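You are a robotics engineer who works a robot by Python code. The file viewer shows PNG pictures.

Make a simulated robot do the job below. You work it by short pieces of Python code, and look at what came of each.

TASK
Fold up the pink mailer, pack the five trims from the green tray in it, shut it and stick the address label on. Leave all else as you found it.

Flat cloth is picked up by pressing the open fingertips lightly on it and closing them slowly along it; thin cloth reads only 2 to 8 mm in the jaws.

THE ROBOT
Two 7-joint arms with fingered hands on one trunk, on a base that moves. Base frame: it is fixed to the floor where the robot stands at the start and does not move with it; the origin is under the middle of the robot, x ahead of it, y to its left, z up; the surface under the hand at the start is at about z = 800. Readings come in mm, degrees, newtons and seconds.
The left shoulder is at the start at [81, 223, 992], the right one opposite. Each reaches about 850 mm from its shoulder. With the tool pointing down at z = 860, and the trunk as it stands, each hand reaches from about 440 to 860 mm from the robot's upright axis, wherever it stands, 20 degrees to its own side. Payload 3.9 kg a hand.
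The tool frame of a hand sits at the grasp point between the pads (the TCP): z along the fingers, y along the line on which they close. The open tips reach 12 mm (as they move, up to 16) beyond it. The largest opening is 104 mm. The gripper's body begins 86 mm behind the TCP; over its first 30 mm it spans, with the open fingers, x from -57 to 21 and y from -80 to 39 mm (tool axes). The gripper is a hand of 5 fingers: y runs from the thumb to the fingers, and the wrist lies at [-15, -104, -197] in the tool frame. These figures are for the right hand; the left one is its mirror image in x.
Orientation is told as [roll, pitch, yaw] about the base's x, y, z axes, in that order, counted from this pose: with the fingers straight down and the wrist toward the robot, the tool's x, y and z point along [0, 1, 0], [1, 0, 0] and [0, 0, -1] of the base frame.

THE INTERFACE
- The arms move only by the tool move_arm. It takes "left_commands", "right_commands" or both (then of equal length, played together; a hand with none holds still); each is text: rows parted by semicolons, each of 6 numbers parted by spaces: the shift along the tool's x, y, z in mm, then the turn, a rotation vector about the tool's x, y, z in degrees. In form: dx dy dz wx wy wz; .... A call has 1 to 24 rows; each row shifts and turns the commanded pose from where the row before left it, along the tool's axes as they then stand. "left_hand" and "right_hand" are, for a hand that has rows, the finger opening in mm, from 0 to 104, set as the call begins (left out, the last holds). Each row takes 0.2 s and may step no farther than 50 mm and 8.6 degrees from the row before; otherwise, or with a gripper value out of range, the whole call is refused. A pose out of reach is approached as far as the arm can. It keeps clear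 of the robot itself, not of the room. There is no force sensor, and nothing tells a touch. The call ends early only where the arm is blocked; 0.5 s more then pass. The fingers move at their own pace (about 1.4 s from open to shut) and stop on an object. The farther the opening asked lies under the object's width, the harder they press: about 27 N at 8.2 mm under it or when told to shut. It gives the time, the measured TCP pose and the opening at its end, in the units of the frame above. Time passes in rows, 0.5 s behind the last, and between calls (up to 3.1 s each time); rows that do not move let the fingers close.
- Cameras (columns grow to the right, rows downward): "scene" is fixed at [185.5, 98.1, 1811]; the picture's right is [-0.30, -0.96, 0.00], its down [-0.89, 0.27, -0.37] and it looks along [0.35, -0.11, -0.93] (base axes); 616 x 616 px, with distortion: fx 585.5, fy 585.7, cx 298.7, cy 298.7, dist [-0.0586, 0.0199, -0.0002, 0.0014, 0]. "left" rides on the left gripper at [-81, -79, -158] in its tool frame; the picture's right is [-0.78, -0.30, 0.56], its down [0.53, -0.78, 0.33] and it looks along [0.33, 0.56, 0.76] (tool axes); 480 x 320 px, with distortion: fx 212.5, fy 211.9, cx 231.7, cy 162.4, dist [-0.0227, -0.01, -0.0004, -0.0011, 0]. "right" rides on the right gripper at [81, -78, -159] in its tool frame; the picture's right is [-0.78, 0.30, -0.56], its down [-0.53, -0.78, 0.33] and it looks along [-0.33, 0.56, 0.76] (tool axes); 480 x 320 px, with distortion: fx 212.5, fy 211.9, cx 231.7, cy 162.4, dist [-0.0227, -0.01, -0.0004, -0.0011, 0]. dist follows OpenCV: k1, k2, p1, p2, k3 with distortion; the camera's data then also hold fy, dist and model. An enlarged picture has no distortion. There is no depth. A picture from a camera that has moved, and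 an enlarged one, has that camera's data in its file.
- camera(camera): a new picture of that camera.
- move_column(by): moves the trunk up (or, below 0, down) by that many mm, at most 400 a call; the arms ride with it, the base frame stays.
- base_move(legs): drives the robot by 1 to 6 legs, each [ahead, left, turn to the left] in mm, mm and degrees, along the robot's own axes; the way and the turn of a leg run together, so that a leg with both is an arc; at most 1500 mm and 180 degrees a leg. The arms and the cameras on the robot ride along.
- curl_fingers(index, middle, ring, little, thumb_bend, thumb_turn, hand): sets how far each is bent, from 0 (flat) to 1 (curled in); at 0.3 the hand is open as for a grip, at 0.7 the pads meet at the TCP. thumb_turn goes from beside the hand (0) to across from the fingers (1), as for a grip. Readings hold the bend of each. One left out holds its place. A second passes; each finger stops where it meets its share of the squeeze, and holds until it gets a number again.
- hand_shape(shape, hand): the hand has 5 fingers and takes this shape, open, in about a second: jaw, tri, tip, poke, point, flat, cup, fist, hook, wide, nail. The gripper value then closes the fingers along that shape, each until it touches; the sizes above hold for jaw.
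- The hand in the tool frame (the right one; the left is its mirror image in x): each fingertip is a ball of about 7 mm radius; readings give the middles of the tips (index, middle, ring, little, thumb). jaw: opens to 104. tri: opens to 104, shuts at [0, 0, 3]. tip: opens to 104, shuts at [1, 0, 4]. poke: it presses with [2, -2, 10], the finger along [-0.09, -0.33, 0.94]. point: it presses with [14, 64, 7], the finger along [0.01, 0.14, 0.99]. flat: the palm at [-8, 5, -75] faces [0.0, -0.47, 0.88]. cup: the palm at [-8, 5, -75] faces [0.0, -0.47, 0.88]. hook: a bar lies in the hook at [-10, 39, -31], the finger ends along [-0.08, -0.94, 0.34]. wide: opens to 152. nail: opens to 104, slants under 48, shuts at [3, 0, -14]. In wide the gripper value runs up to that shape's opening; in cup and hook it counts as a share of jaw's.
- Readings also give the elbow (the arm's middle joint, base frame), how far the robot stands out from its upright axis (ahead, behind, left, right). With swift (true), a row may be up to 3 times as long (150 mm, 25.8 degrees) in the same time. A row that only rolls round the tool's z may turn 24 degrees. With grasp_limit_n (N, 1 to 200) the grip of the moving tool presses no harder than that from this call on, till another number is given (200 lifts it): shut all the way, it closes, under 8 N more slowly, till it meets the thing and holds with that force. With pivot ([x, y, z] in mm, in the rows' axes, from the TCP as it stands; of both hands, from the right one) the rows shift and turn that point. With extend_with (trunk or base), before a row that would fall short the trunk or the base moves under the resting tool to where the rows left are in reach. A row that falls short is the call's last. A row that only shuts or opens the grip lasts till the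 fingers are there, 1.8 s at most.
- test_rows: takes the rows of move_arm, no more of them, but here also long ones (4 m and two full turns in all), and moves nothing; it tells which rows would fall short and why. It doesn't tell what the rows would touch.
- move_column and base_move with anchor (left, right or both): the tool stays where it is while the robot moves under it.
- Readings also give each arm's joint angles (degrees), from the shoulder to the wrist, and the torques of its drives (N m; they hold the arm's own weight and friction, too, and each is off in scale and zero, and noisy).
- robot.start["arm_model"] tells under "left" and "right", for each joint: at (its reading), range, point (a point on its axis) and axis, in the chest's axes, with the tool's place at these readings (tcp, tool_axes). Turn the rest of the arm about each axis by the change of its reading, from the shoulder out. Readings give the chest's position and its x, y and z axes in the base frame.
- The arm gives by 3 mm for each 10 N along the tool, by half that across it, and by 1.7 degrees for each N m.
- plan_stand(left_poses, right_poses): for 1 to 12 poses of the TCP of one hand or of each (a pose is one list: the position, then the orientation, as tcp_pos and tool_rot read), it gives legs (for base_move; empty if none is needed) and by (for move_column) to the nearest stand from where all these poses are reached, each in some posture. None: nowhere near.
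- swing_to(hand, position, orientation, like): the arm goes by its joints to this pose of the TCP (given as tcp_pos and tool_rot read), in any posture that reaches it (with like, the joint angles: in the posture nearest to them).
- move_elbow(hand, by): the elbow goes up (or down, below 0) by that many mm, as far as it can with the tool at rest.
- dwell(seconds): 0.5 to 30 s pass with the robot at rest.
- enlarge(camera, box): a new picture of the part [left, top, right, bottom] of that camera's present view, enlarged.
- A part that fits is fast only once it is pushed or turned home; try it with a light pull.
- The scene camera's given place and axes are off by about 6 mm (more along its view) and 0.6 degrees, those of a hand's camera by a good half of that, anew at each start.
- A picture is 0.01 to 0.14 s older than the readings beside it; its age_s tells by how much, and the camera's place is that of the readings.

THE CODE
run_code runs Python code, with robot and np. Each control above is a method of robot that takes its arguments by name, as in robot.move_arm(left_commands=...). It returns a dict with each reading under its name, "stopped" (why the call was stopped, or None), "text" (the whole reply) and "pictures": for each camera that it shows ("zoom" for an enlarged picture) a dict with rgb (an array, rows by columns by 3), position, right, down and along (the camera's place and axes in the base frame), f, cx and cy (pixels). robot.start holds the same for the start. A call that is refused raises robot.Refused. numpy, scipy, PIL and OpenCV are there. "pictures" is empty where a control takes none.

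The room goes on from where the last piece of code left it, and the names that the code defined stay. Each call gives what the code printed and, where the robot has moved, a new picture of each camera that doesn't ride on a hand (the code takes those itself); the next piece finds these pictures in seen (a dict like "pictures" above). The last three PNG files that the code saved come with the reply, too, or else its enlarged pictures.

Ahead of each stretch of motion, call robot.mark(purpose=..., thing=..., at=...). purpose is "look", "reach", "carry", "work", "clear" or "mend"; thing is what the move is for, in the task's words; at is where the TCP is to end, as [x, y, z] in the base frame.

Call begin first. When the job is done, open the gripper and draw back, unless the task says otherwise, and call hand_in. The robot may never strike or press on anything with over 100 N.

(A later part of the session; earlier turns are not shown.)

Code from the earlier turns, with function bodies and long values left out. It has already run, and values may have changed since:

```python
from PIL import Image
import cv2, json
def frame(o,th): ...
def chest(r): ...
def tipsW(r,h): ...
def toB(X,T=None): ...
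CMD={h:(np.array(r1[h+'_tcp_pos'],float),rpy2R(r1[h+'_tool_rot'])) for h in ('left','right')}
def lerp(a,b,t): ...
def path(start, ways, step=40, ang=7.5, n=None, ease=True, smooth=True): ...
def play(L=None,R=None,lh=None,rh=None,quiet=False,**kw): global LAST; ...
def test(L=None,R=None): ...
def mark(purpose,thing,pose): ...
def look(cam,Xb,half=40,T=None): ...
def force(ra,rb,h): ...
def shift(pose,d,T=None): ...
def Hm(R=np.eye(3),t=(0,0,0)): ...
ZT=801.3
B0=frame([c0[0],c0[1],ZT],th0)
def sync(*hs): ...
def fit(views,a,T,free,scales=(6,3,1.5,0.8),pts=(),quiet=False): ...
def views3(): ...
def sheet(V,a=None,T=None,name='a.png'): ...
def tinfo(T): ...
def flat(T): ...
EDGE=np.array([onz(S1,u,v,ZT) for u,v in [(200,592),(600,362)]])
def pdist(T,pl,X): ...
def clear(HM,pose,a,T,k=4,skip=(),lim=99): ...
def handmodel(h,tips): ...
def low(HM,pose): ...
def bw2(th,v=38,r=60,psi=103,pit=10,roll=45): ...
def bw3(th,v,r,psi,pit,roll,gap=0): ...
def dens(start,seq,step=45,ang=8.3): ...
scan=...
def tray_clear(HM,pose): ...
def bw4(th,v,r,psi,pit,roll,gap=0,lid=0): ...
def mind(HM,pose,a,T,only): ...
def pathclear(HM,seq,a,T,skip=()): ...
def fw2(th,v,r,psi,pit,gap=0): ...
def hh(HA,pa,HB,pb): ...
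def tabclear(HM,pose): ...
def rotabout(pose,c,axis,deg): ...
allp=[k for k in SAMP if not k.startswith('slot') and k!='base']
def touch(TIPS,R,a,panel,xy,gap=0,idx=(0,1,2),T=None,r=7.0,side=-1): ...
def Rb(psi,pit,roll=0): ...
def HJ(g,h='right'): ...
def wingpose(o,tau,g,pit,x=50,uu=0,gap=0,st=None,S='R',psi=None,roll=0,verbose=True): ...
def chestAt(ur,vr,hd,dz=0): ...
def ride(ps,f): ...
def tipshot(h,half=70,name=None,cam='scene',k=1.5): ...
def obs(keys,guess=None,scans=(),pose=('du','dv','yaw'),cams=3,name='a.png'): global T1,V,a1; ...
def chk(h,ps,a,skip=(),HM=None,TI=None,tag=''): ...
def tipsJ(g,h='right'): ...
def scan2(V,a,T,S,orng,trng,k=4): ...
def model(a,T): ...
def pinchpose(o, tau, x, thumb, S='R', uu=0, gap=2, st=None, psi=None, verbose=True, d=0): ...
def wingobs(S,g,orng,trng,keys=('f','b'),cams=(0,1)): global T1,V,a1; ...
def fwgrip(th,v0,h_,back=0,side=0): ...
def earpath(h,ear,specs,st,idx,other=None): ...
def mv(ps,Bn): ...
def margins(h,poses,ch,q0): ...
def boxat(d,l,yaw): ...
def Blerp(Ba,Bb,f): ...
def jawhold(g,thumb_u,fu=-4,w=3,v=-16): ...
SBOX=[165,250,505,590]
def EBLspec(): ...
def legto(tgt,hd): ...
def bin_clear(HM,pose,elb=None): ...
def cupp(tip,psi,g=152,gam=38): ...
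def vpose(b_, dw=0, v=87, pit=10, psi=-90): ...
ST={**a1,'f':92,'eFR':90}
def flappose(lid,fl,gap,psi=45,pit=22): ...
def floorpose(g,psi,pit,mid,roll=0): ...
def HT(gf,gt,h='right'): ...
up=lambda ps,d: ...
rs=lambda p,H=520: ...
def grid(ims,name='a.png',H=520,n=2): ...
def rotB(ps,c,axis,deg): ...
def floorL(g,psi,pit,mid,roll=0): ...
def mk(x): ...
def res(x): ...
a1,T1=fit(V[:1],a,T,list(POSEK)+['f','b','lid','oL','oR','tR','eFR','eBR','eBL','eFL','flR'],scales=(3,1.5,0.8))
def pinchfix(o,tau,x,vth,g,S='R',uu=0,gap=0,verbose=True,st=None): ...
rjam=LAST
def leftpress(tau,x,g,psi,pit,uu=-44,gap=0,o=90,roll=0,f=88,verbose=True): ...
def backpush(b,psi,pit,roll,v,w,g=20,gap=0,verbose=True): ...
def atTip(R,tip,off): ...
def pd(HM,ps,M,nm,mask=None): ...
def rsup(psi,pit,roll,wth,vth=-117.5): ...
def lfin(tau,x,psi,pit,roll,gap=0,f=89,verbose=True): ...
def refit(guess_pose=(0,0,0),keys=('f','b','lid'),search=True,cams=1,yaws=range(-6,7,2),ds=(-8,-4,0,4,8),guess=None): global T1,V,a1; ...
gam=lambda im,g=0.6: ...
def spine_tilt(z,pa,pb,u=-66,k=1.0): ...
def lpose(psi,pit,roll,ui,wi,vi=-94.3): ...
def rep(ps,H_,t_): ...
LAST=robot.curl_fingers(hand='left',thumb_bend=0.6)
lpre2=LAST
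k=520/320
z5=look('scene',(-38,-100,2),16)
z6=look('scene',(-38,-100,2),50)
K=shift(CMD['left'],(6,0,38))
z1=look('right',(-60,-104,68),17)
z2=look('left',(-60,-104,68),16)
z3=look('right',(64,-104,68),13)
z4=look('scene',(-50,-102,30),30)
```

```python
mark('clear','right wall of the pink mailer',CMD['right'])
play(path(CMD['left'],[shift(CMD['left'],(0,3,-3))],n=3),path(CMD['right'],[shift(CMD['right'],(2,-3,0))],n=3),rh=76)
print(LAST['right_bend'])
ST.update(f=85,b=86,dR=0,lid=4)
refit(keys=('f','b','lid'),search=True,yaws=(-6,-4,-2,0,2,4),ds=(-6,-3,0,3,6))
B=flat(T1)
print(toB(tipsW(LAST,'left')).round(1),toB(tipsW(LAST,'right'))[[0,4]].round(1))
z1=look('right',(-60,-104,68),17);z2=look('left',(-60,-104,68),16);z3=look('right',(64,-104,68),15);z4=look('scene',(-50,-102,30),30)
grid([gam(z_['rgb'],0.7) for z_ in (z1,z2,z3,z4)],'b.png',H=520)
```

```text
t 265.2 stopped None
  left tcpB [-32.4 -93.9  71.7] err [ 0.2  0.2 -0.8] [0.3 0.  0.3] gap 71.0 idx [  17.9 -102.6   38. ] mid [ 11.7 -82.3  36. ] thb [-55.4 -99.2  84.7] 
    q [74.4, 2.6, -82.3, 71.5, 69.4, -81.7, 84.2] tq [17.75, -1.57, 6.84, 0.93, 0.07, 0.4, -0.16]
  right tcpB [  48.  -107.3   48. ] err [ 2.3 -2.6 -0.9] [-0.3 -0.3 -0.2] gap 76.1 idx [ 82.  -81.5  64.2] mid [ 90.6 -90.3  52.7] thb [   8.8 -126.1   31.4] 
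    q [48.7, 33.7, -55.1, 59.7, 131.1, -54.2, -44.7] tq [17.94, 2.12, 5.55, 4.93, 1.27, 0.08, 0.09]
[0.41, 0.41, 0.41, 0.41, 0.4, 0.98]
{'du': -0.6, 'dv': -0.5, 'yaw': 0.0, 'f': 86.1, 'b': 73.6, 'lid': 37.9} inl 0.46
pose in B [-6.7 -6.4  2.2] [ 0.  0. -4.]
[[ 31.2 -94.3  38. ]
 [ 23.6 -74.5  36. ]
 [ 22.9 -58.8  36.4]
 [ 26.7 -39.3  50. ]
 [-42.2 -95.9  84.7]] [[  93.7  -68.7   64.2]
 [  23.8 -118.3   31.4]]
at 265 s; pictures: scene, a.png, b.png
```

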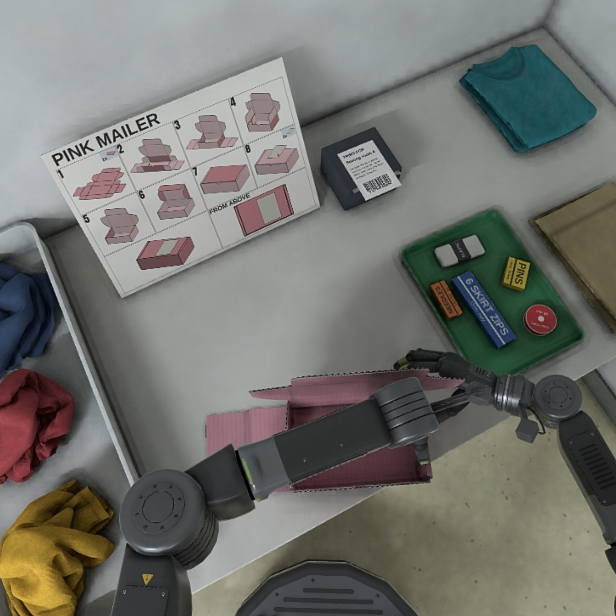

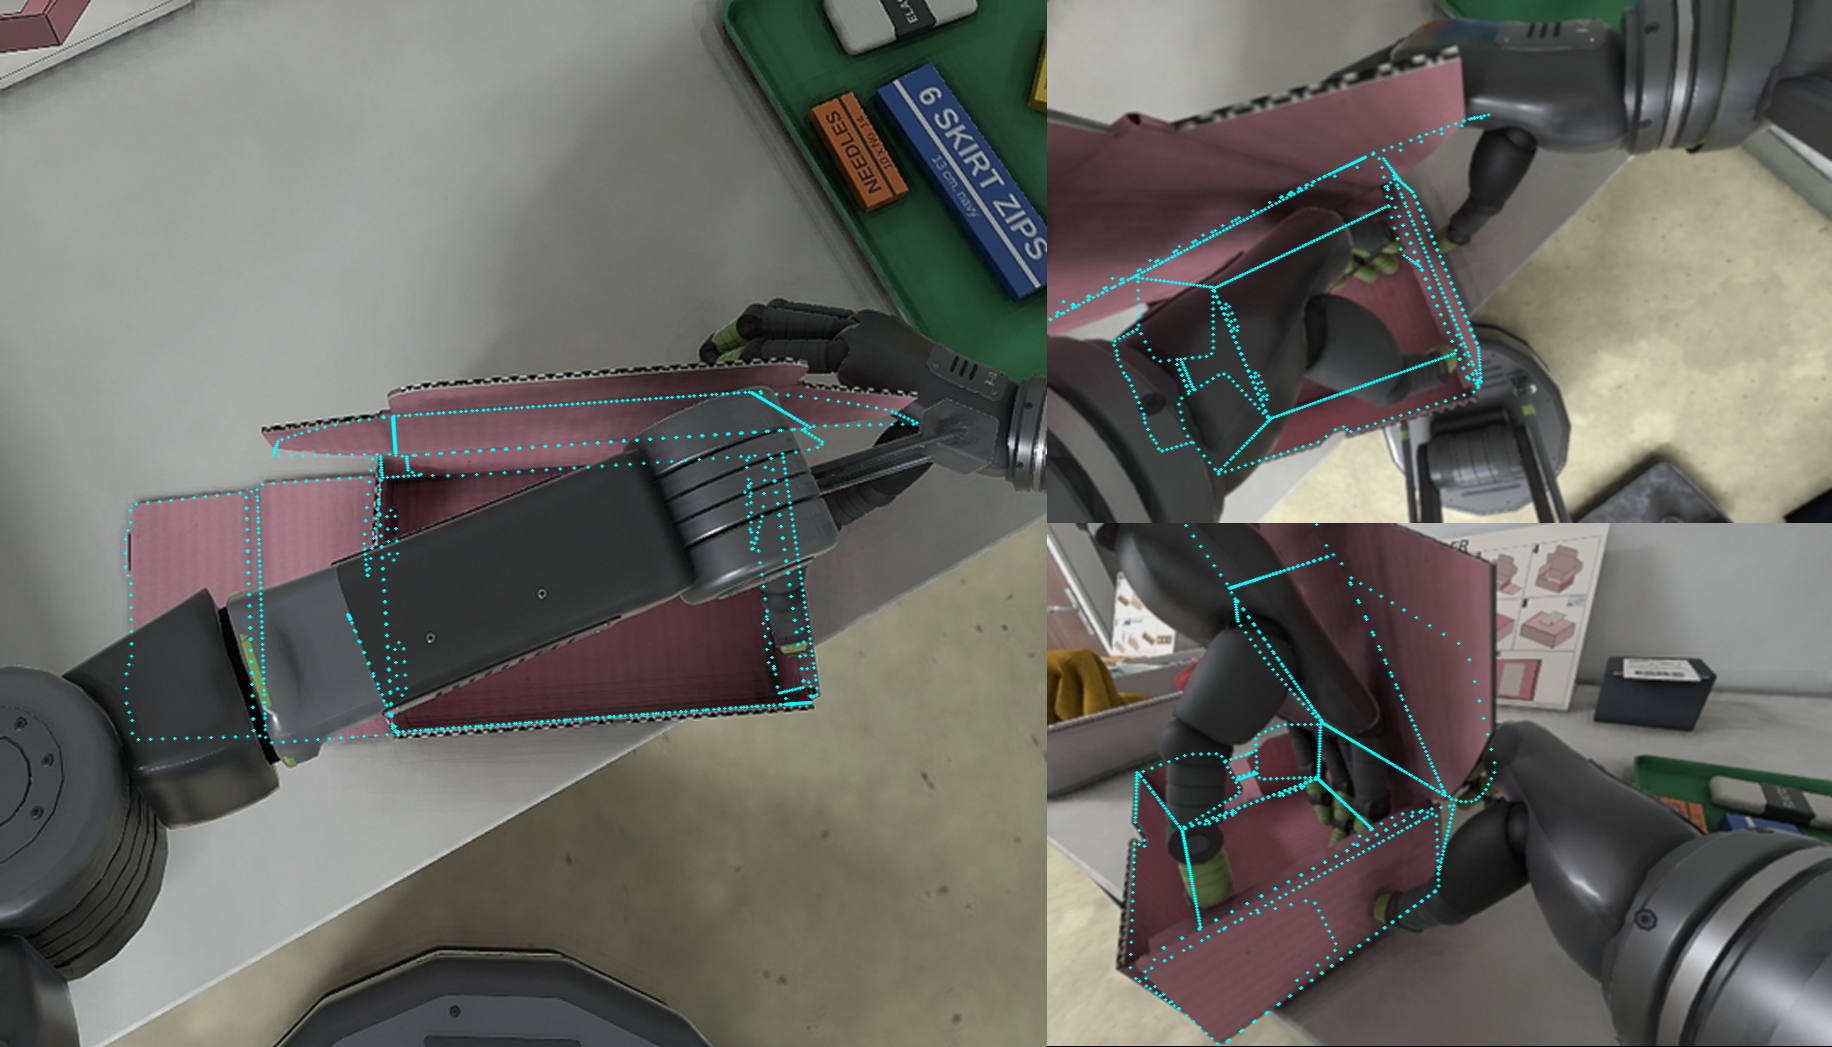

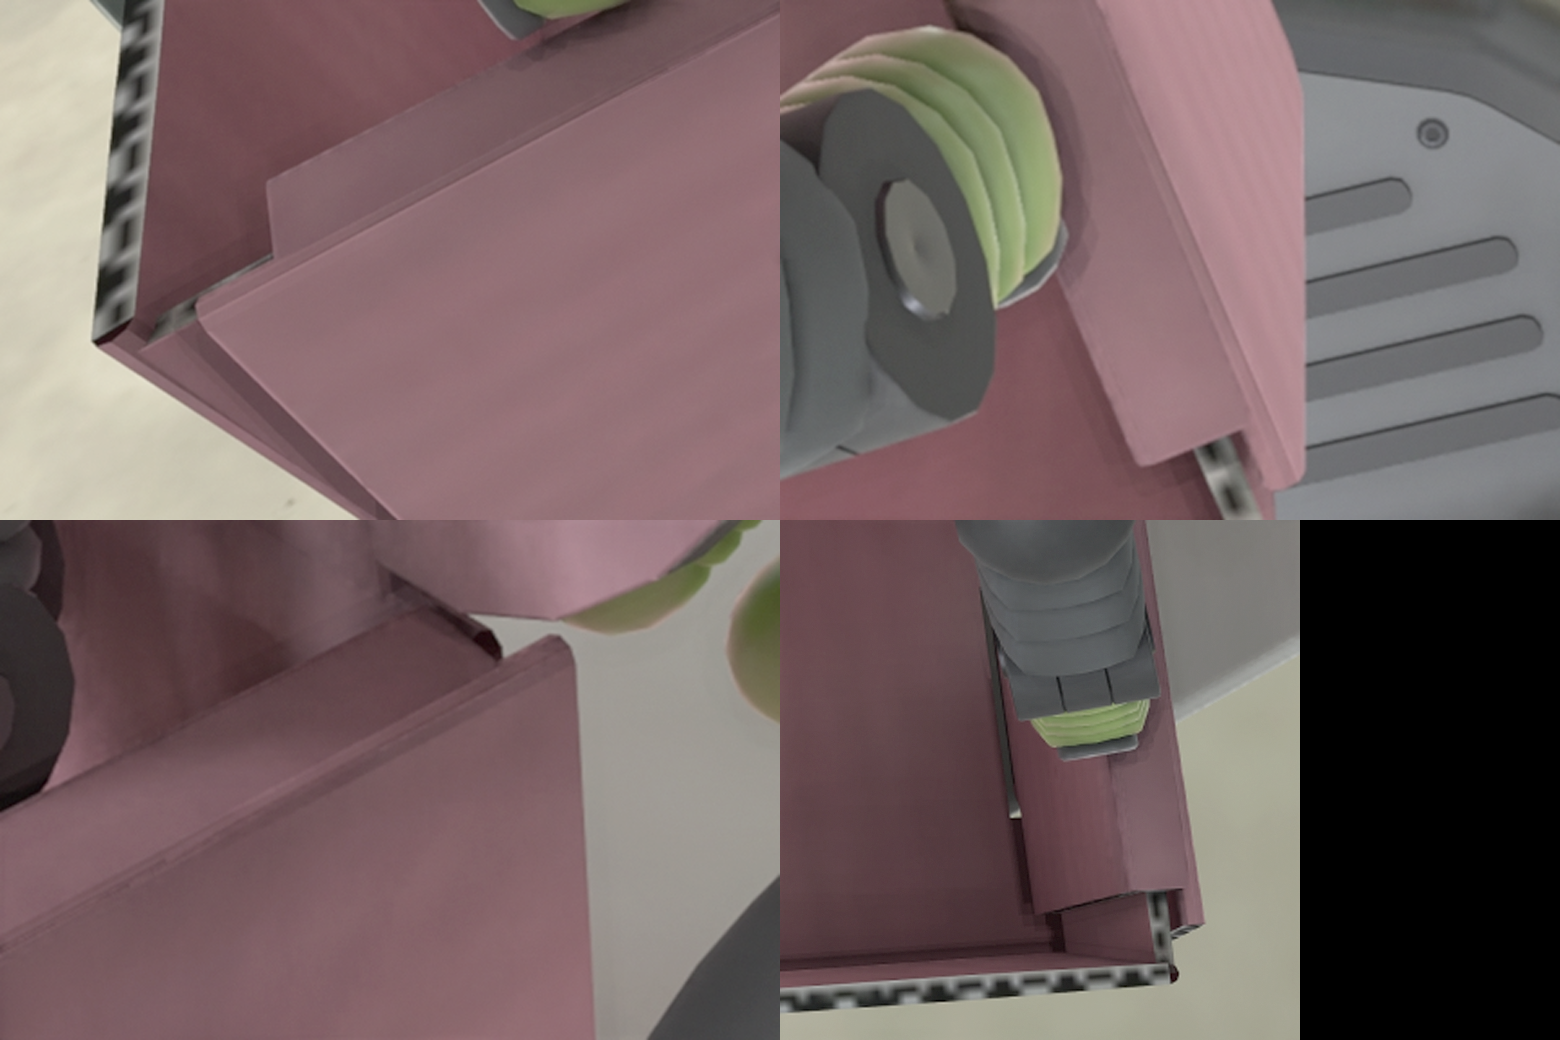

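```python
ST.update(f=85,b=90,lid=4,oR=89,tR=180,dR=0,eFL=70,eBL=80,flL=0,flR=6)
V=views3();T0=B@Hm(t=(0,0,2.2));print(scan(V[:1],ST,T0,'b',range(82,96)),scan(V[:1],ST,T0,'lid',range(-2,10)),scan(V[:1],ST,T0,'f',range(78,92)))
refit(keys=(),search=False);B=flat(T1)
print('B',B[:3,3],np.degrees(np.arctan2(B[1,0],B[0,0])),toB(B[:3,3],B0),'robot',toB([-139.2,132.7,ZT]))
G=50;H50=HJ(G,'right');TR=tipsJ(G,'right');H76=HJ(76,'right');T76=tipsJ(76,'right')
for psi in (0,8):
  for g_ in (50,14):
    Fh=floorpose(g_,psi,-29,[-58 if g_==14 else -44,-36,10]);t_=tipsJ(g_,'right');print(psi,g_,toB(Fh[0]+t_@Fh[1].T).round().astype(int).tolist(),toB(Fh[0]).round(),[c[:3] for c in clear(HJ(g_,'right'),Fh,ST,B,3)],margins('right',[Fh],chest(LAST),LAST['right_joint angles']))
```

```text
[(194, 91), (152, 88), (122, 93)] [(180, 5), (161, 6), (158, 1)] [(131, 86), (121, 90), (120, 87)]
{'du': -0.1, 'dv': -0.0, 'yaw': -0.1} inl 0.35
pose in B [-0.1 -0.   2.2] [ 0.   0.  -0.1]
B [298.7 -30.4 801.3] -13.151875565358246 [-71.1 -29.    0. ] robot [-463.6   59.2    0. ]
0 50 [[-44, -19, 10], [-44, -36, 10], [-41, -52, 13], [-34, -67, 27], [-100, -25, 43]] [-70. -25.  29.] [(0.2, 'mid2', 'base'), (0.2, 'mid3', 'base'), (2.0, 'idx3', 'base')] [39]
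0 14 [[-58, -19, 10], [-58, -36, 10], [-55, -52, 13], [-48, -67, 24], [-83, -25, 25]] [-68. -25.  20.] [(-10.8, 'th2', 'f'), (-3.8, 'thenar', 'f'), (-3.7, 'mid2', 'base')] [39]
8 50 [[-46, -19, 10], [-44, -36, 10], [-39, -52, 13], [-30, -66, 27], [-101, -33, 43]] [-71. -29.  29.] [(0.2, 'mid2', 'base'), (0.2, 'mid3', 'base'), (2.0, 'idx3', 'base')] [40]
8 14 [[-60, -19, 10], [-58, -36, 10], [-53, -52, 13], [-44, -65, 24], [-84, -29, 25]] [-70. -27.  20.] [(-9.1, 'th2', 'f'), (-4.5, 'thenar', 'f'), (-3.7, 'mid2', 'base')] [41]
at 265 s; pictures: a.png
```

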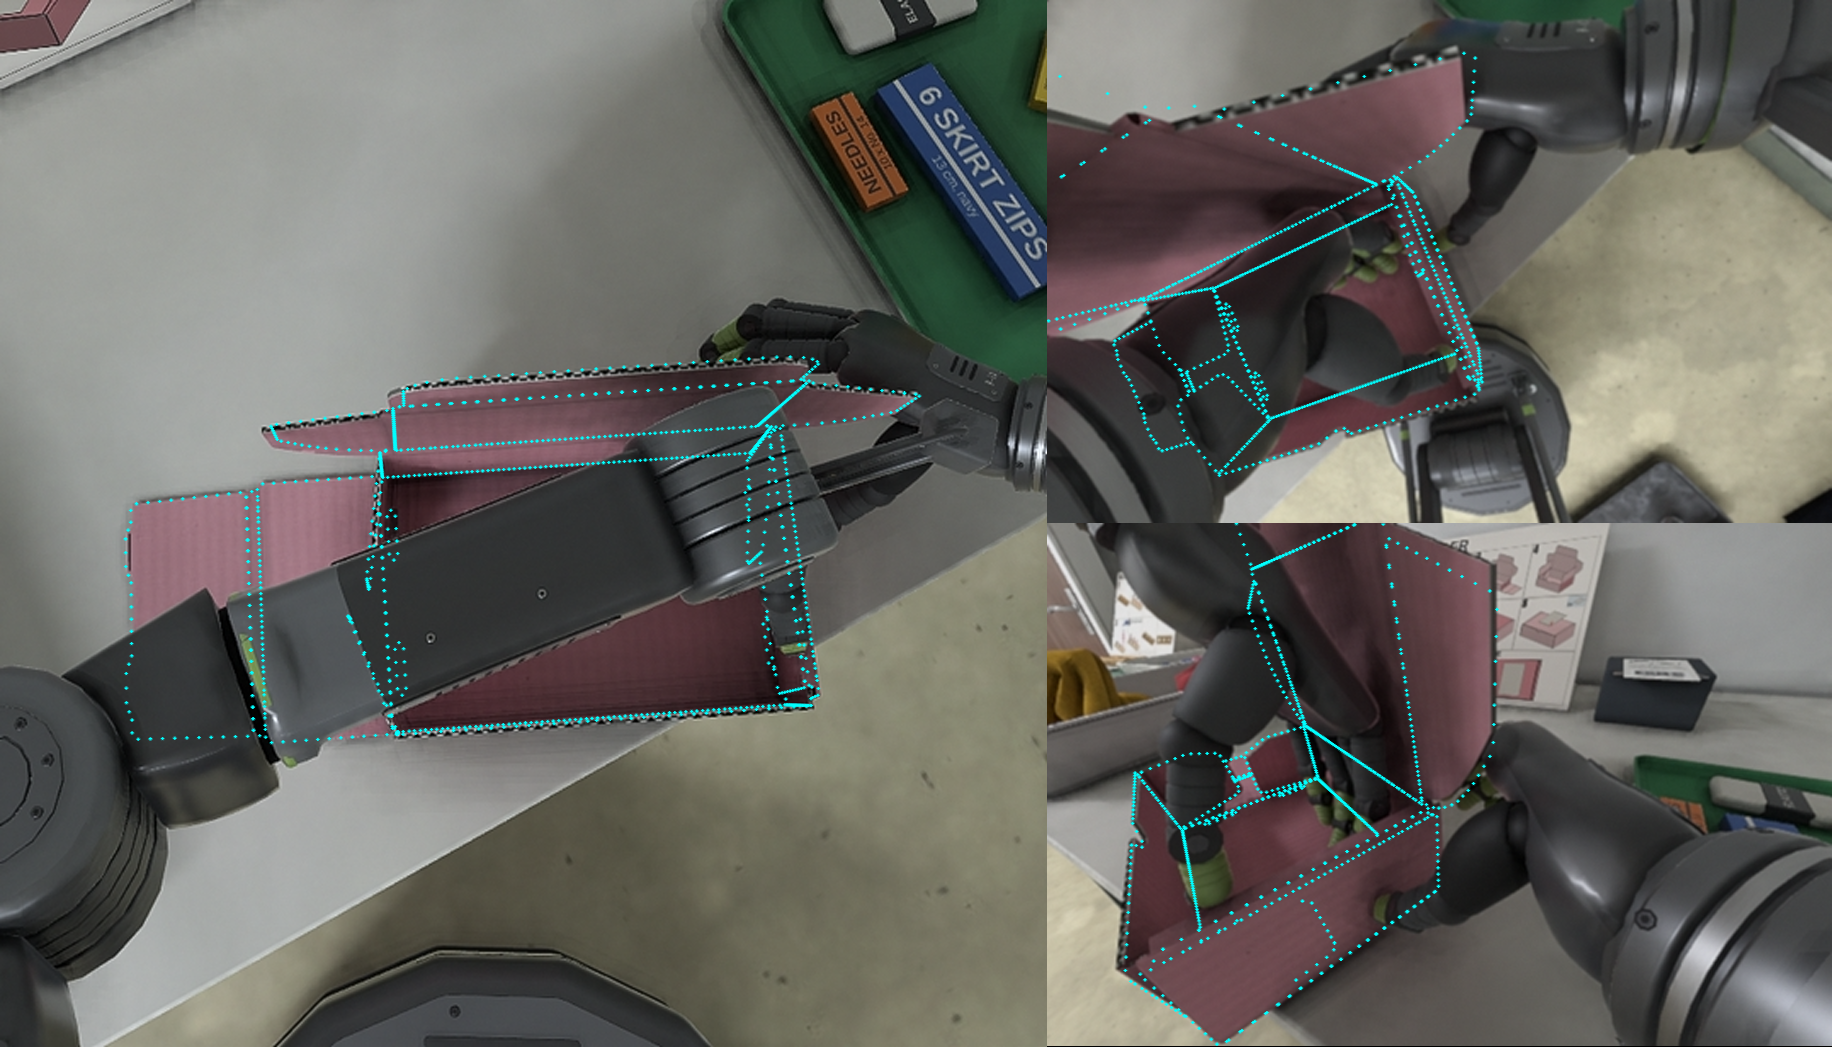

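```python
print(ST,B,SBOX,allp)
V=views3();sheet(V,ST,B@Hm(t=(0,0,2.2)),'a.png')
p=robot.camera(camera='scene')['pictures']['scene'];Image.fromarray(cv2.resize(p['rgb'],None,fx=1.7,fy=1.7,interpolation=cv2.INTER_CUBIC)).save('b.png')
print(LAST['text'])
```

```text
{'f': 85, 'b': 90, 'lid': 4, 'tuck': 0, 'flL': 0, 'flR': 6, 'eFL': 70, 'eFR': 89, 'eBL': 80, 'eBR': 100, 'oL': 0, 'oR': 89, 'sL': 0, 'sR': 0, 'iL': 0, 'iR': 0, 'tR': 180, 'dR': 0} [[  1.    0.2   0.  298.7]
 [ -0.2   1.    0.  -30.4]
 [  0.    0.    1.  801.3]
 [  0.    0.    0.    1. ]] [165, 250, 505, 590] ['f', 'b', 'eFL', 'eFR', 'eBL', 'eBR', 'lid', 'flL', 'flR', 'tuck', 'oL', 'sL', 'iL', 'oR', 'sR', 'iR']
time_s: 265.2
left_tcp_pos: [259.6, -112.7, 873.0]
left_tool_rot: [-10.5, 33.6, -7.9]
left_finger_gap: 71.0
left_shape: fingers
left_bend: [0.29, 0.32, 0.32, 0.33, 0.53, 0.97]
left_fingertips: [[-9.6, 60.4, 2.1], [11.4, 56.7, 3.2], [26.6, 57.1, -0.4], [42.8, 54.2, -18.0], [-4.4, -26.4, 2.8]]
left_joint angles: [74.4, 2.6, -82.3, 71.5, 69.4, -81.7, 84.2]
left_joint torques: [17.75, -1.57, 6.84, 0.93, 0.07, 0.4, -0.16]
left_elbow: [244.3, 238.4, 1092.4]
right_tcp_pos: [336.9, -138.7, 849.3]
right_tool_rot: [45.9, -19.6, 18.6]
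right_finger_gap: 76.1
right_shape: wide
right_bend: [0.41, 0.41, 0.41, 0.41, 0.4, 0.98]
right_fingertips: [[5.7, 45.1, 4.3], [-11.1, 44.6, 4.2], [-27.4, 45.0, -0.3], [-41.8, 47.1, -13.9], [0.3, -46.5, 1.9]]
right_joint angles: [48.7, 33.7, -55.1, 59.7, 131.1, -54.2, -44.7]
right_joint torques: [17.94, 2.12, 5.55, 4.93, 1.27, 0.08, 0.09]
right_elbow: [-43.9, -309.8, 1003.3]
left joints allow a turn about the tool's z of: [110.0, -50.0]
right joints allow a turn about the tool's z of: [160.0, -30.0]
trunk travel left (down, up): [-304.0, 87.0]
robot x, y, heading: [-139.2, 132.8, -18.3]
stands out: [623.0, 364.0, 283.0, 469.0]
chest position: [-160.9, 140.4, 1188.2]
chest axes: [[0.9485, -0.3153, -0.0312], [0.3155, 0.9489, 0.0014], [0.0292, -0.0112, 0.9995]]
at 265 s; pictures: a.png, b.png
```

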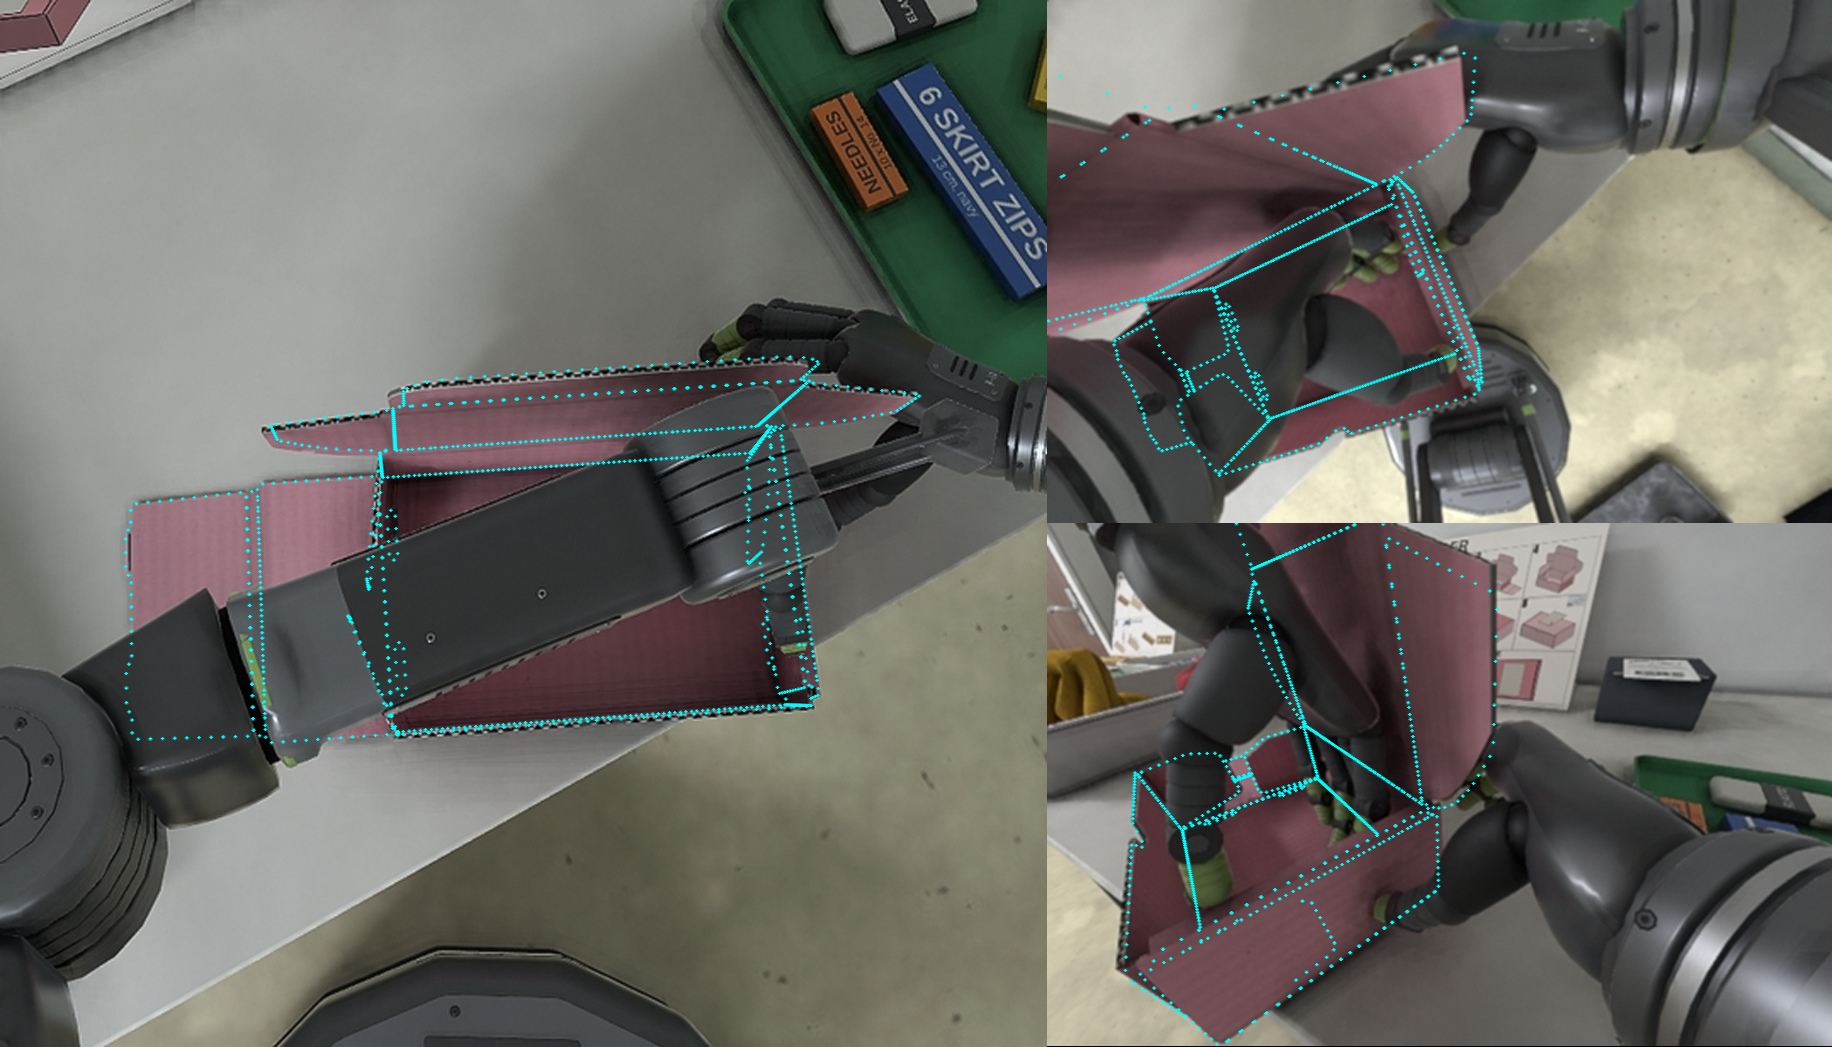

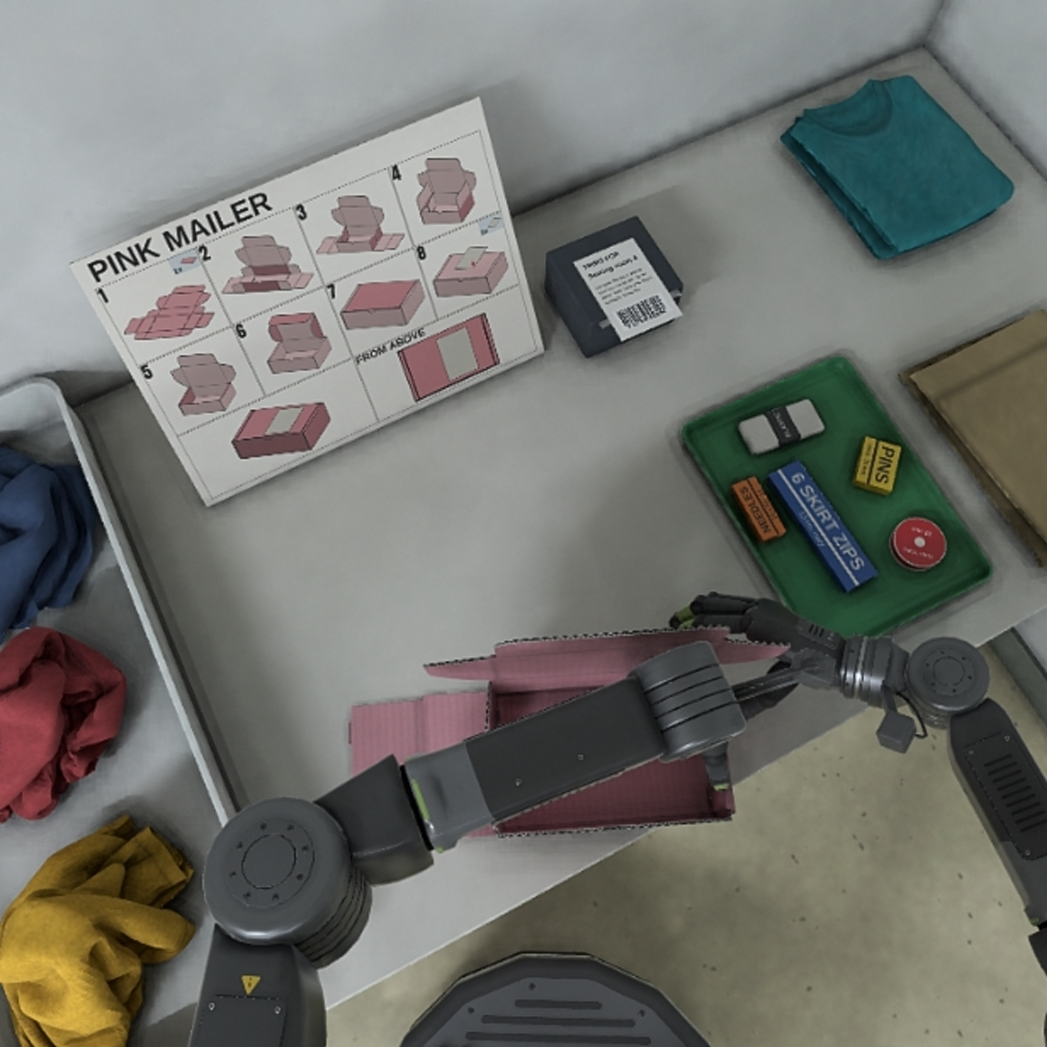

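```python
np.set_printoptions(precision=1,suppress=True,linewidth=200)
Bcur=B.copy()
ch=chest(LAST);qL=LAST['left_joint angles'];qR=LAST['right_joint angles']
print('edge in B',toB(EDGE))
for tgt,yaw in (([373,-14],-14),([373,-14],-20),([360,-25],-14),([385,-25],-20)):
    B=frame([*tgt,ZT],yaw)
    st={**ST,'eFL':92,'eBL':92,'lid':-15,'b':87}
    h=floorpose(10,0,-29,[-62,-36,22]);HLm=HJ(10);pl=h
    W=[wingpose(0,0,55,48,60,0,0,st,'L',verbose=False),wingpose(53,25,55,50,46,0,10,st,'L',verbose=False),wingpose(66,27,55,50,46,0,0,st,'L',verbose=False),wingpose(88,46,55,42,46,0,0,st,'L',verbose=False)]
    W+=[pinchfix(90,t,48,122,55,'L',verbose=False,st=st) for t in (65,95,120)]
    W+=[floorL(11,-90,2,[0,93,30])]
    print(tgt,yaw,'L',margins('left',W,ch,qL),'R',margins('right',[h],ch,qR),'bin',[bin_clear(HJ(55,'left'),w) for w in W],'edge u at v=-108,108',np.interp([-108,108,250],toB(EDGE)[::-1,1],toB(EDGE)[::-1,0]))
B=Bcur.copy()
print(margins('right',[floorpose(50,p,-29,[-44,-36,10]) for p in (-10,0,10,20)],ch,qR))
print(floorpose(50,0,-29,[-44,-36,10]), toB(floorpose(50,0,-29,[-44,-36,10])[0]))
for g in (50,30,10,2):
    ps=floorpose(50,0,-29,[-44,-36,10]);print(g,toB(tipsJ(g)@ps[1].T+ps[0]).round().tolist(),clear(HJ(g),ps,ST,B,4))
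```

```text
edge in B [[-211.4  261.7    0. ]
 [ 112.9 -457.7    0. ]]
[373, -14] -14 L [-33, 25, 28, 36, 39, 41, 42, 41] R [37] bin [-42.0, -6.1, 7.3, 47.4, 70.1, 125.2, 88.1, 134.5] edge u at v=-108,108 [-127.4 -228.6 -283.3]
[373, -14] -20 L [-68, -1, 19, 30, 33, 38, 38, 39] R [36] bin [-42.0, -6.1, 7.3, 54.9, 77.1, 125.9, 89.4, 134.6] edge u at v=-108,108 [-123.1 -253.4 -305.2]
[360, -25] -14 L [-24, 27, 40, 43, 45, 37, 47, 36] R [40] bin [-42.0, -6.1, 7.3, 51.4, 75.1, 130.7, 94.4, 140.9] edge u at v=-108,108 [-110.9 -212.2 -273.3]
[385, -25] -20 L [-76, -15, 16, 29, 32, 37, 37, 39] R [36] bin [-42.0, -6.1, 8.1, 62.5, 84.7, 134.2, 98.9, 144.0] edge u at v=-108,108 [-134.3 -264.7 -320.2]
[37, 38, 39, 40]
(array([224.8, -38.8, 830.3]), array([[ 0.2,  0.9, -0.5],
       [ 1. , -0.2,  0.1],
       [ 0. , -0.5, -0.9]])) [-70. -25.  29.]
50 [[-44.0, -19.0, 10.0], [-44.0, -36.0, 10.0], [-41.0, -52.0, 13.0], [-34.0, -67.0, 27.0], [-100.0, -25.0, 43.0]] [(0.2, 'mid2', 'base', 'in', (-25, -35)), (0.2, 'mid3', 'base', 'in', (-25, -35)), (2.0, 'idx3', 'base', 'in', (-43, -19)), (4.6, 'ring3', 'base', 'in', (-41, -52))]
30 [[-53.0, -19.0, 15.0], [-53.0, -36.0, 15.0], [-50.0, -52.0, 18.0], [-43.0, -67.0, 30.0], [-91.0, -25.0, 38.0]] [(0.7, 'th2', 'f', 'out', (74, 22)), (2.5, 'mid2', 'base', 'in', (-33, -35)), (2.5, 'mid3', 'base', 'in', (-33, -35)), (5.8, 'thenar', 'f', 'in', (88, 21))]
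10 [[-61.0, -19.0, 20.0], [-61.0, -36.0, 20.0], [-59.0, -52.0, 23.0], [-51.0, -67.0, 33.0], [-83.0, -25.0, 33.0]] [(-7.1, 'th2', 'f', 'out', (70, 22)), (-1.3, 'th3', 'f', 'out', (59, 23)), (1.7, 'mid3', 'f', 'in', (17, 36)), (1.8, 'idx3', 'f', 'in', (18, 18))]
2 [[-65.0, -19.0, 22.0], [-65.0, -36.0, 22.0], [-62.0, -52.0, 25.0], [-55.0, -67.0, 34.0], [-79.0, -25.0, 31.0]] [(-9.2, 'th2', 'f', 'out', (64, 23)), (-5.6, 'th3', 'f', 'out', (57, 23)), (-1.6, 'idx3', 'f', 'in', (20, 19)), (-1.6, 'mid3', 'f', 'in', (20, 35))]
at 265 s; pictures: none, as the robot has not moved
```

```python
sync('right')
HRn=handmodel('right',LAST['right_fingertips']);HLn=handmodel('left',LAST['left_fingertips'])
r0=CMD['right'];l0=CMD['left']
print('now R',clear(HRn,r0,ST,B,5),'\nnow L',clear(HLn,l0,ST,B,5))
rab=floorpose(50,0,-22,[-47,-38,95])
Rw=[shift(r0,[3,-25,0]),shift(r0,[3,-95,3]),shift(r0,[-30,-125,12]),lerp(shift(r0,[-110,-100,60]),rab,0.35),rab]
Rw[3]=(shift(r0,[-100,-90,70])[0],Rw[3][1])
lh_=floorL(30,-55,15,[20,85,150])
Lw=[shift(l0,[-3,12,3]),shift(l0,[-22,35,65]),lh_]
Rp=path(r0,Rw,step=38);Lp=path(l0,Lw,step=38,n=len(Rp)-1);Lp=Lp+[Lp[-1]]
print(len(Rp))
for a,b in zip(Lp,Rp):
    print(toB(a[0]).round(),clear(HLn,a,ST,B,1),clear(HJ(60,'left'),a,ST,B,1)[0][:3],'|',toB(b[0]).round(),clear(HRn,b,ST,B,1),tray_clear(HRn,b),tabclear(HRn,b)[0],'hh',hh(HLn,a,HRn,b))
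print(margins('left',Lp,ch,qL),margins('right',Rp,ch,qR));test(Lp,Rp)
```

```text
now R [(0.9, 'palm', 'flR', 'out', (58, 36)), (1.9, 'th3', 'oR', 'out', (30, 24)), (8.3, 'th3', 'iR', 'in', (37, 24)), (12.7, 'th3', 'eBR', 'out', (42, 30)), (13.4, 'thenar', 'flR', 'in', (72, 25))] 
now L [(-3.7, 'idx3', 'eBR', 'in', (39, 37)), (0.0, 'idx3', 'iR', 'out', (30, 31)), (1.4, 'idx2', 'eBR', 'in', (29, 52)), (3.6, 'idx2', 'iR', 'out', (16, 41)), (6.4, 'idx3', 'oR', 'in', (37, 31))]
14
[-26. -74.  87.] [(10.0, 'idx3', 'eBR', 'in', (47, 52))] (13.5, 'idx3', 'eBR') | [  64. -119.   48.] [(14.7, 'palm', 'flR', 'out', (62, 35))] 62.0 24.5 hh (48.2, 'idx2', 'idx3')
[-37. -60. 122.] [(20.7, 'mid1', 'lid', 'in', (51, -36))] (28.6, 'mid1', 'lid') | [  65. -155.   49.] [(25.0, 'idx3', 'oR', 'out', (64, 96))] 60.0 25.8 hh (90.9, 'idx2', 'idx3')
[-39. -44. 138.] [(19.9, 'mid1', 'lid', 'in', (71, -25))] (27.8, 'mid1', 'lid') | [  60. -191.   52.] [(40.3, 'idx3', 'flR', 'out', (63, -2))] 51.9 28.5 hh (127.4, 'idx3', 'idx3')
[-35. -29. 139.] [(14.3, 'mid1', 'lid', 'in', (78, -17))] (22.0, 'mid1', 'lid') | [  35. -215.   61.] [(45.9, 'idx3', 'flR', 'out', (92, 12))] 50.9 39.7 hh (142.2, 'idx3', 'idx3')
[-31. -14. 140.] [(10.0, 'mid1', 'lid', 'in', (85, -10))] (17.4, 'mid1', 'lid') | [  12. -212.   77.] [(35.3, 'idx2', 'flR', 'in', (94, 34))] 75.4 63.9 hh (140.6, 'idx3', 'idx3')
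[-27.   1. 141.] [(6.9, 'mid1', 'lid', 'in', (93, -2))] (13.1, 'ring1', 'lid') | [ -10. -201.   94.] [(27.7, 'idx2', 'flR', 'in', (85, 49))] None 78.7 hh (137.0, 'idx3', 'idx3')
[-23.  16. 142.] [(4.8, 'ring1', 'lid', 'in', (100, 23))] (9.2, 'ring1', 'lid') | [ -31. -190.  111.] [(29.9, 'mid2', 'flR', 'in', (86, 55))] None 93.1 hh (137.2, 'idx3', 'idx3')
[-19.  31. 144.] [(2.5, 'ring1', 'lid', 'in', (107, 32))] (6.4, 'ring1', 'lid') | [ -42. -169.  117.] [(27.1, 'mid1', 'flR', 'in', (76, 76))] None 96.8 hh (130.7, 'idx3', 'idx3')
[-15.  46. 145.] [(-1.1, 'lit2', 'lid', 'in', (102, 56))] (4.3, 'lit1', 'lid') | [ -48. -143.  116.] [(29.7, 'ring1', 'flR', 'in', (69, 69))] None 94.0 hh (118.5, 'idx3', 'idx2')
[-11.  61. 146.] [(-3.6, 'lit2', 'lid', 'in', (109, 64))] (2.4, 'lit1', 'lid') | [ -54. -116.  115.] [(22.9, 'mid3', 'oR', 'out', (98, -11))] None 91.6 hh (108.5, 'idx3', 'idx2')
[ -7.  76. 147.] [(-5.3, 'lit3', 'lid', 'in', (100, 69))] (0.6, 'lit2', 'lid') | [-61. -90. 114.] [(19.4, 'ring3', 'sR', 'out', (1, -13))] None 89.6 hh (96.9, 'idx3', 'idx1')
[ -3.  91. 148.] [(-6.6, 'lit3', 'lid', 'in', (107, 78))] (-0.6, 'lit2', 'lid') | [-67. -64. 112.] [(23.3, 'ring3', 'iR', 'out', (-25, -21))] None 86.8 hh (86.9, 'idx3', 'idx1')
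[ -2.  97. 148.] [(-6.7, 'lit3', 'lid', 'in', (110, 82))] (-0.9, 'lit2', 'lid') | [-73. -38. 111.] [(36.3, 'lit3', 'iR', 'out', (-35, -22))] None 84.4 hh (70.0, 'idx3', 'idx1')
[ -2.  97. 148.] [(-6.7, 'lit3', 'lid', 'in', (110, 82))] (-0.9, 'lit2', 'lid') | [-75. -27. 111.] [(37.7, 'mid3', 'f', 'in', (85, 38))] None 83.3 hh (62.0, 'idx3', 'idx1')
[29, 32, 34, 38, 41, 41, 37, 34, 31, 29, 27, 27, 27, 27] [41, 46, 40, 38, 44, 49, 47, 39, 34, 30, 29, 28, 25, 26]
every row is in reach
left fingertips at the last pose, as now bent (base frame): [[331.0, 7.0, 963.0], [350.0, 17.0, 960.0], [365.0, 24.0, 964.0], [377.0, 37.0, 981.0], [305.0, 86.0, 940.0]]
right fingertips at the last pose, as now bent (base frame): [[261.0, -41.0, 892.0], [257.0, -58.0, 892.0], [255.0, -75.0, 896.0], [258.0, -90.0, 908.0], [177.0, -28.0, 928.0]]
at 265 s; pictures: scene
```

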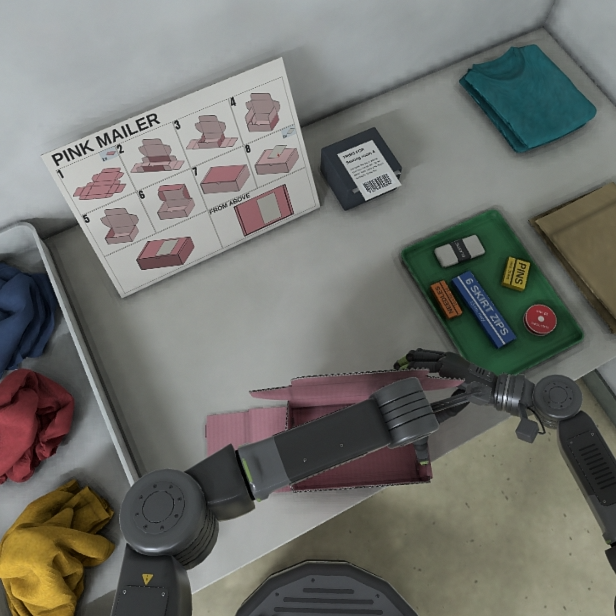

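```python
lh_=floorL(30,-55,15,[0,100,150])
Lw=[shift(l0,[-3,12,3]),shift(l0,[-28,35,65]),lh_]
Lp=path(l0,Lw,step=38,n=len(Rp)-1);Lp=Lp+[Lp[-1]]
print([ (clear(HJ(40,'left'),a,ST,B,1)[0][0],hh(HJ(40,'left'),a,HRn,b)[0]) for a,b in zip(Lp,Rp)])
mark('reach','front wall of the pink mailer',rab)
r=play(Lp[:3],Rp[:3],quiet=True)
if not r['stopped']: r=play(Lp[3:],Rp[3:],lh=30,rh=50)
refit(keys=('f','b','lid','eFL','eBL'))
```

```text
[(16.3, 59.1), (34.1, 107.4), (39.8, 147.7), (36.2, 161.7), (32.7, 160.0), (28.8, 156.0), (26.0, 155.3), (24.1, 150.4), (22.3, 141.1), (21.4, 133.0), (21.4, 123.7), (22.4, 113.5), (22.6, 89.9), (22.6, 74.8)]
t 270.5 stopped None
  left tcpB [-22.9 113.7 148.6] err [-1.1  1.7  0.4] [0.2 0.3 0.3] gap 31.4 idx [-15.4  92.7 151.3] mid [ -1.6 101.5 150.4] thb [-35.9 130.7 139.8] 
    q [73.9, 56.4, -84.0, 122.6, 56.2, -39.0, 26.9] tq [11.99, 2.13, 7.3, 0.39, -0.25, 0.62, 0.0]
  right tcpB [-73.3 -25.  113.3] err [1.9 2.  2.6] [ 0.1  0.2 -0.2] gap 50.1 idx [-45.3 -18.7  98.2] mid [-43.4 -36.5  96.2] thb [-105.1  -24.9  122.9] 
    q [77.9, 28.8, -83.5, 110.3, 64.3, -90.0, 74.9] tq [16.28, -0.04, 6.78, 1.65, -0.39, 0.14, 0.04]
{'du': 5.8, 'dv': -0.8, 'yaw': 0.1, 'f': 95.2, 'b': 93.8, 'lid': 0.5, 'eFL': 94.1, 'eBL': 9.4} inl 0.42
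pose in B [ 1.8 -0.8  2.2] [0.  0.  0.1]
at 271 s; pictures: scene, a.png
```

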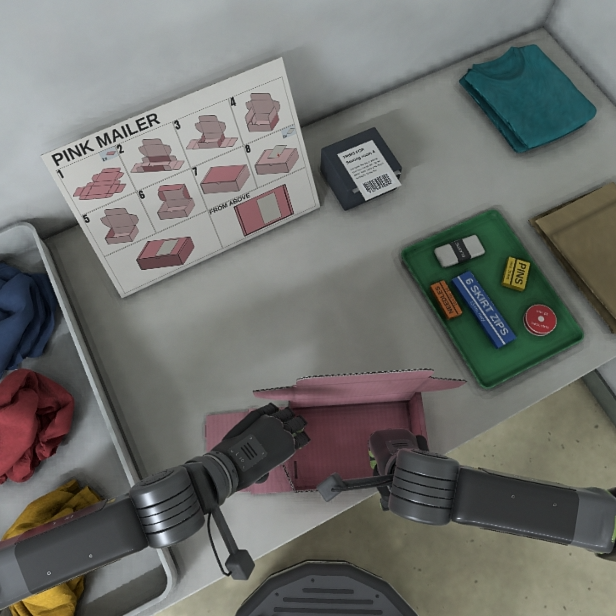

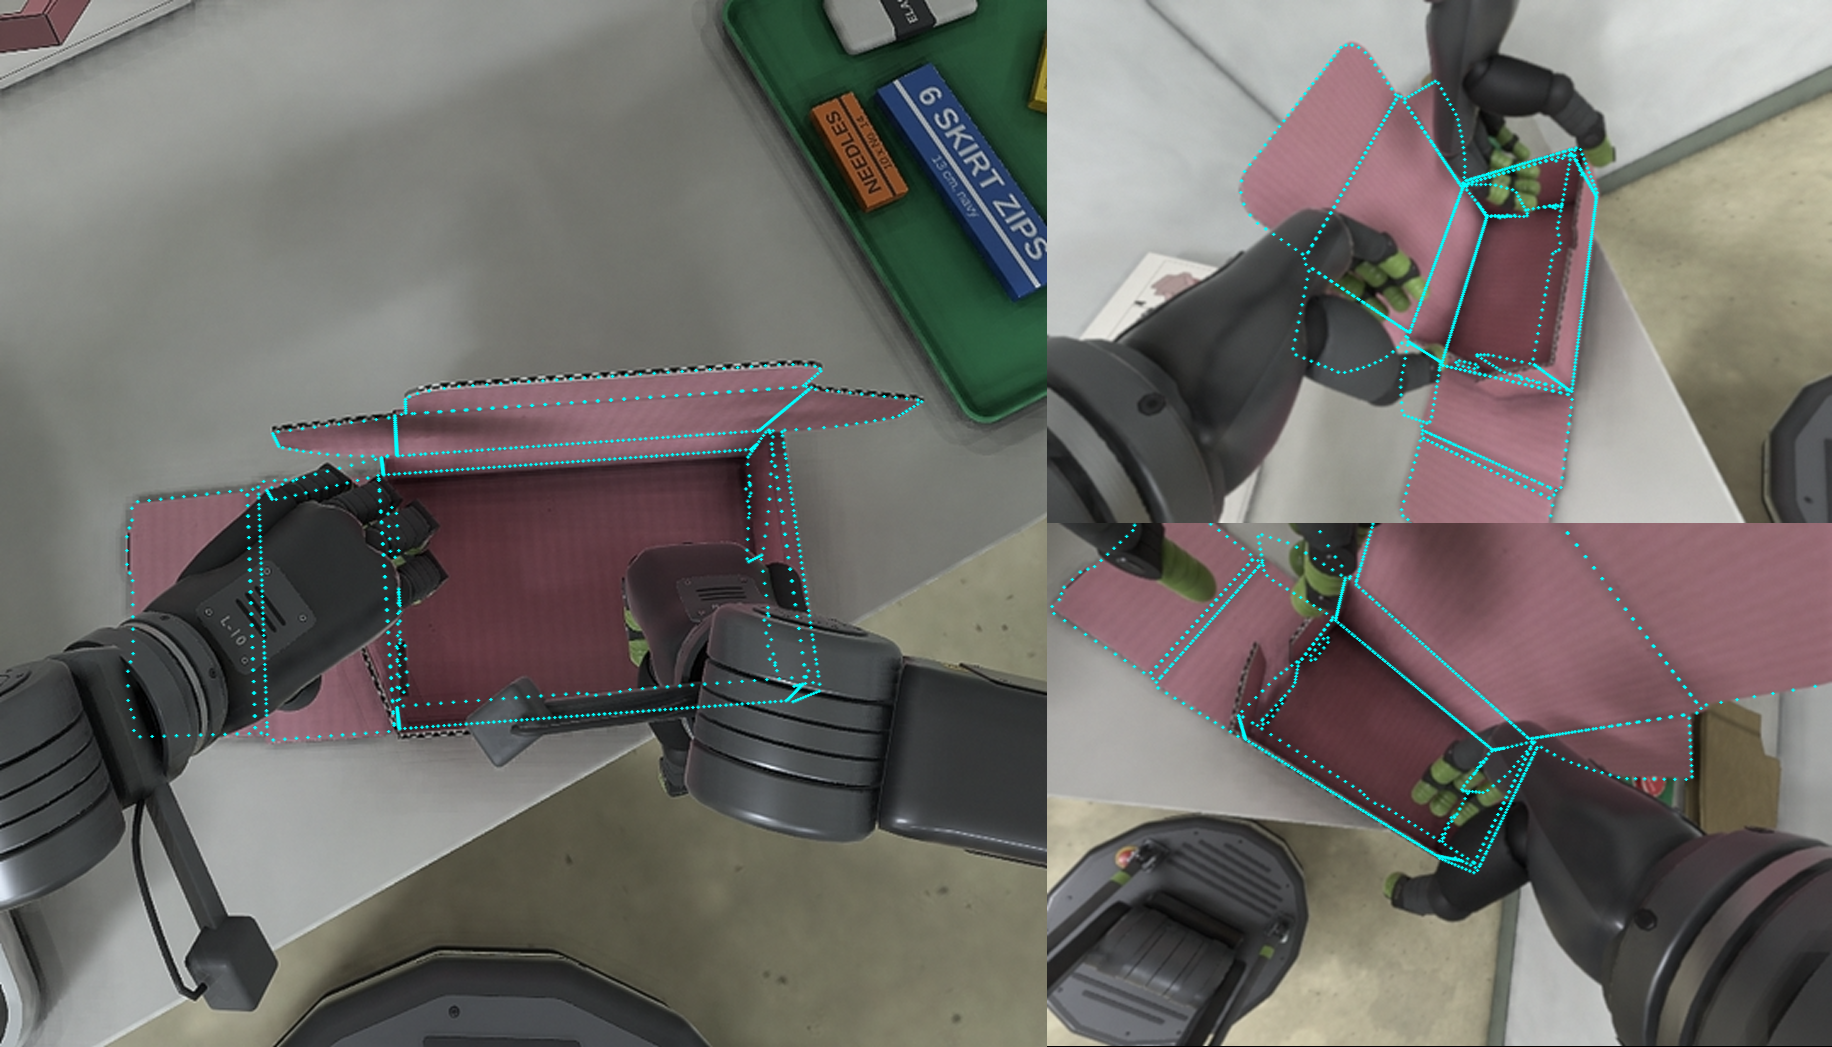

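```python
sync('left','right')
a1,T1=fit(V,{**ST,'eFL':66},B@Hm(t=(0,0,2.2)),['du','dv','yaw','f','lid'],scales=(2,1.5,0.8));tinfo(T1);sheet(V,a1,T1)
z=look('right',[0,-100,40],75);z2=look('left',[0,-100,40],75);grid([gam(z['rgb']),gam(z2['rgb'])],'b.png',H=560)
```

```text
{'du': 2.4, 'dv': -0.6, 'yaw': -0.3, 'f': 86.9, 'lid': 6.2} inl 0.33
pose in B [ 2.4 -0.6  2.2] [ 0.   0.  -0.3]
at 271 s; pictures: a.png, b.png
```

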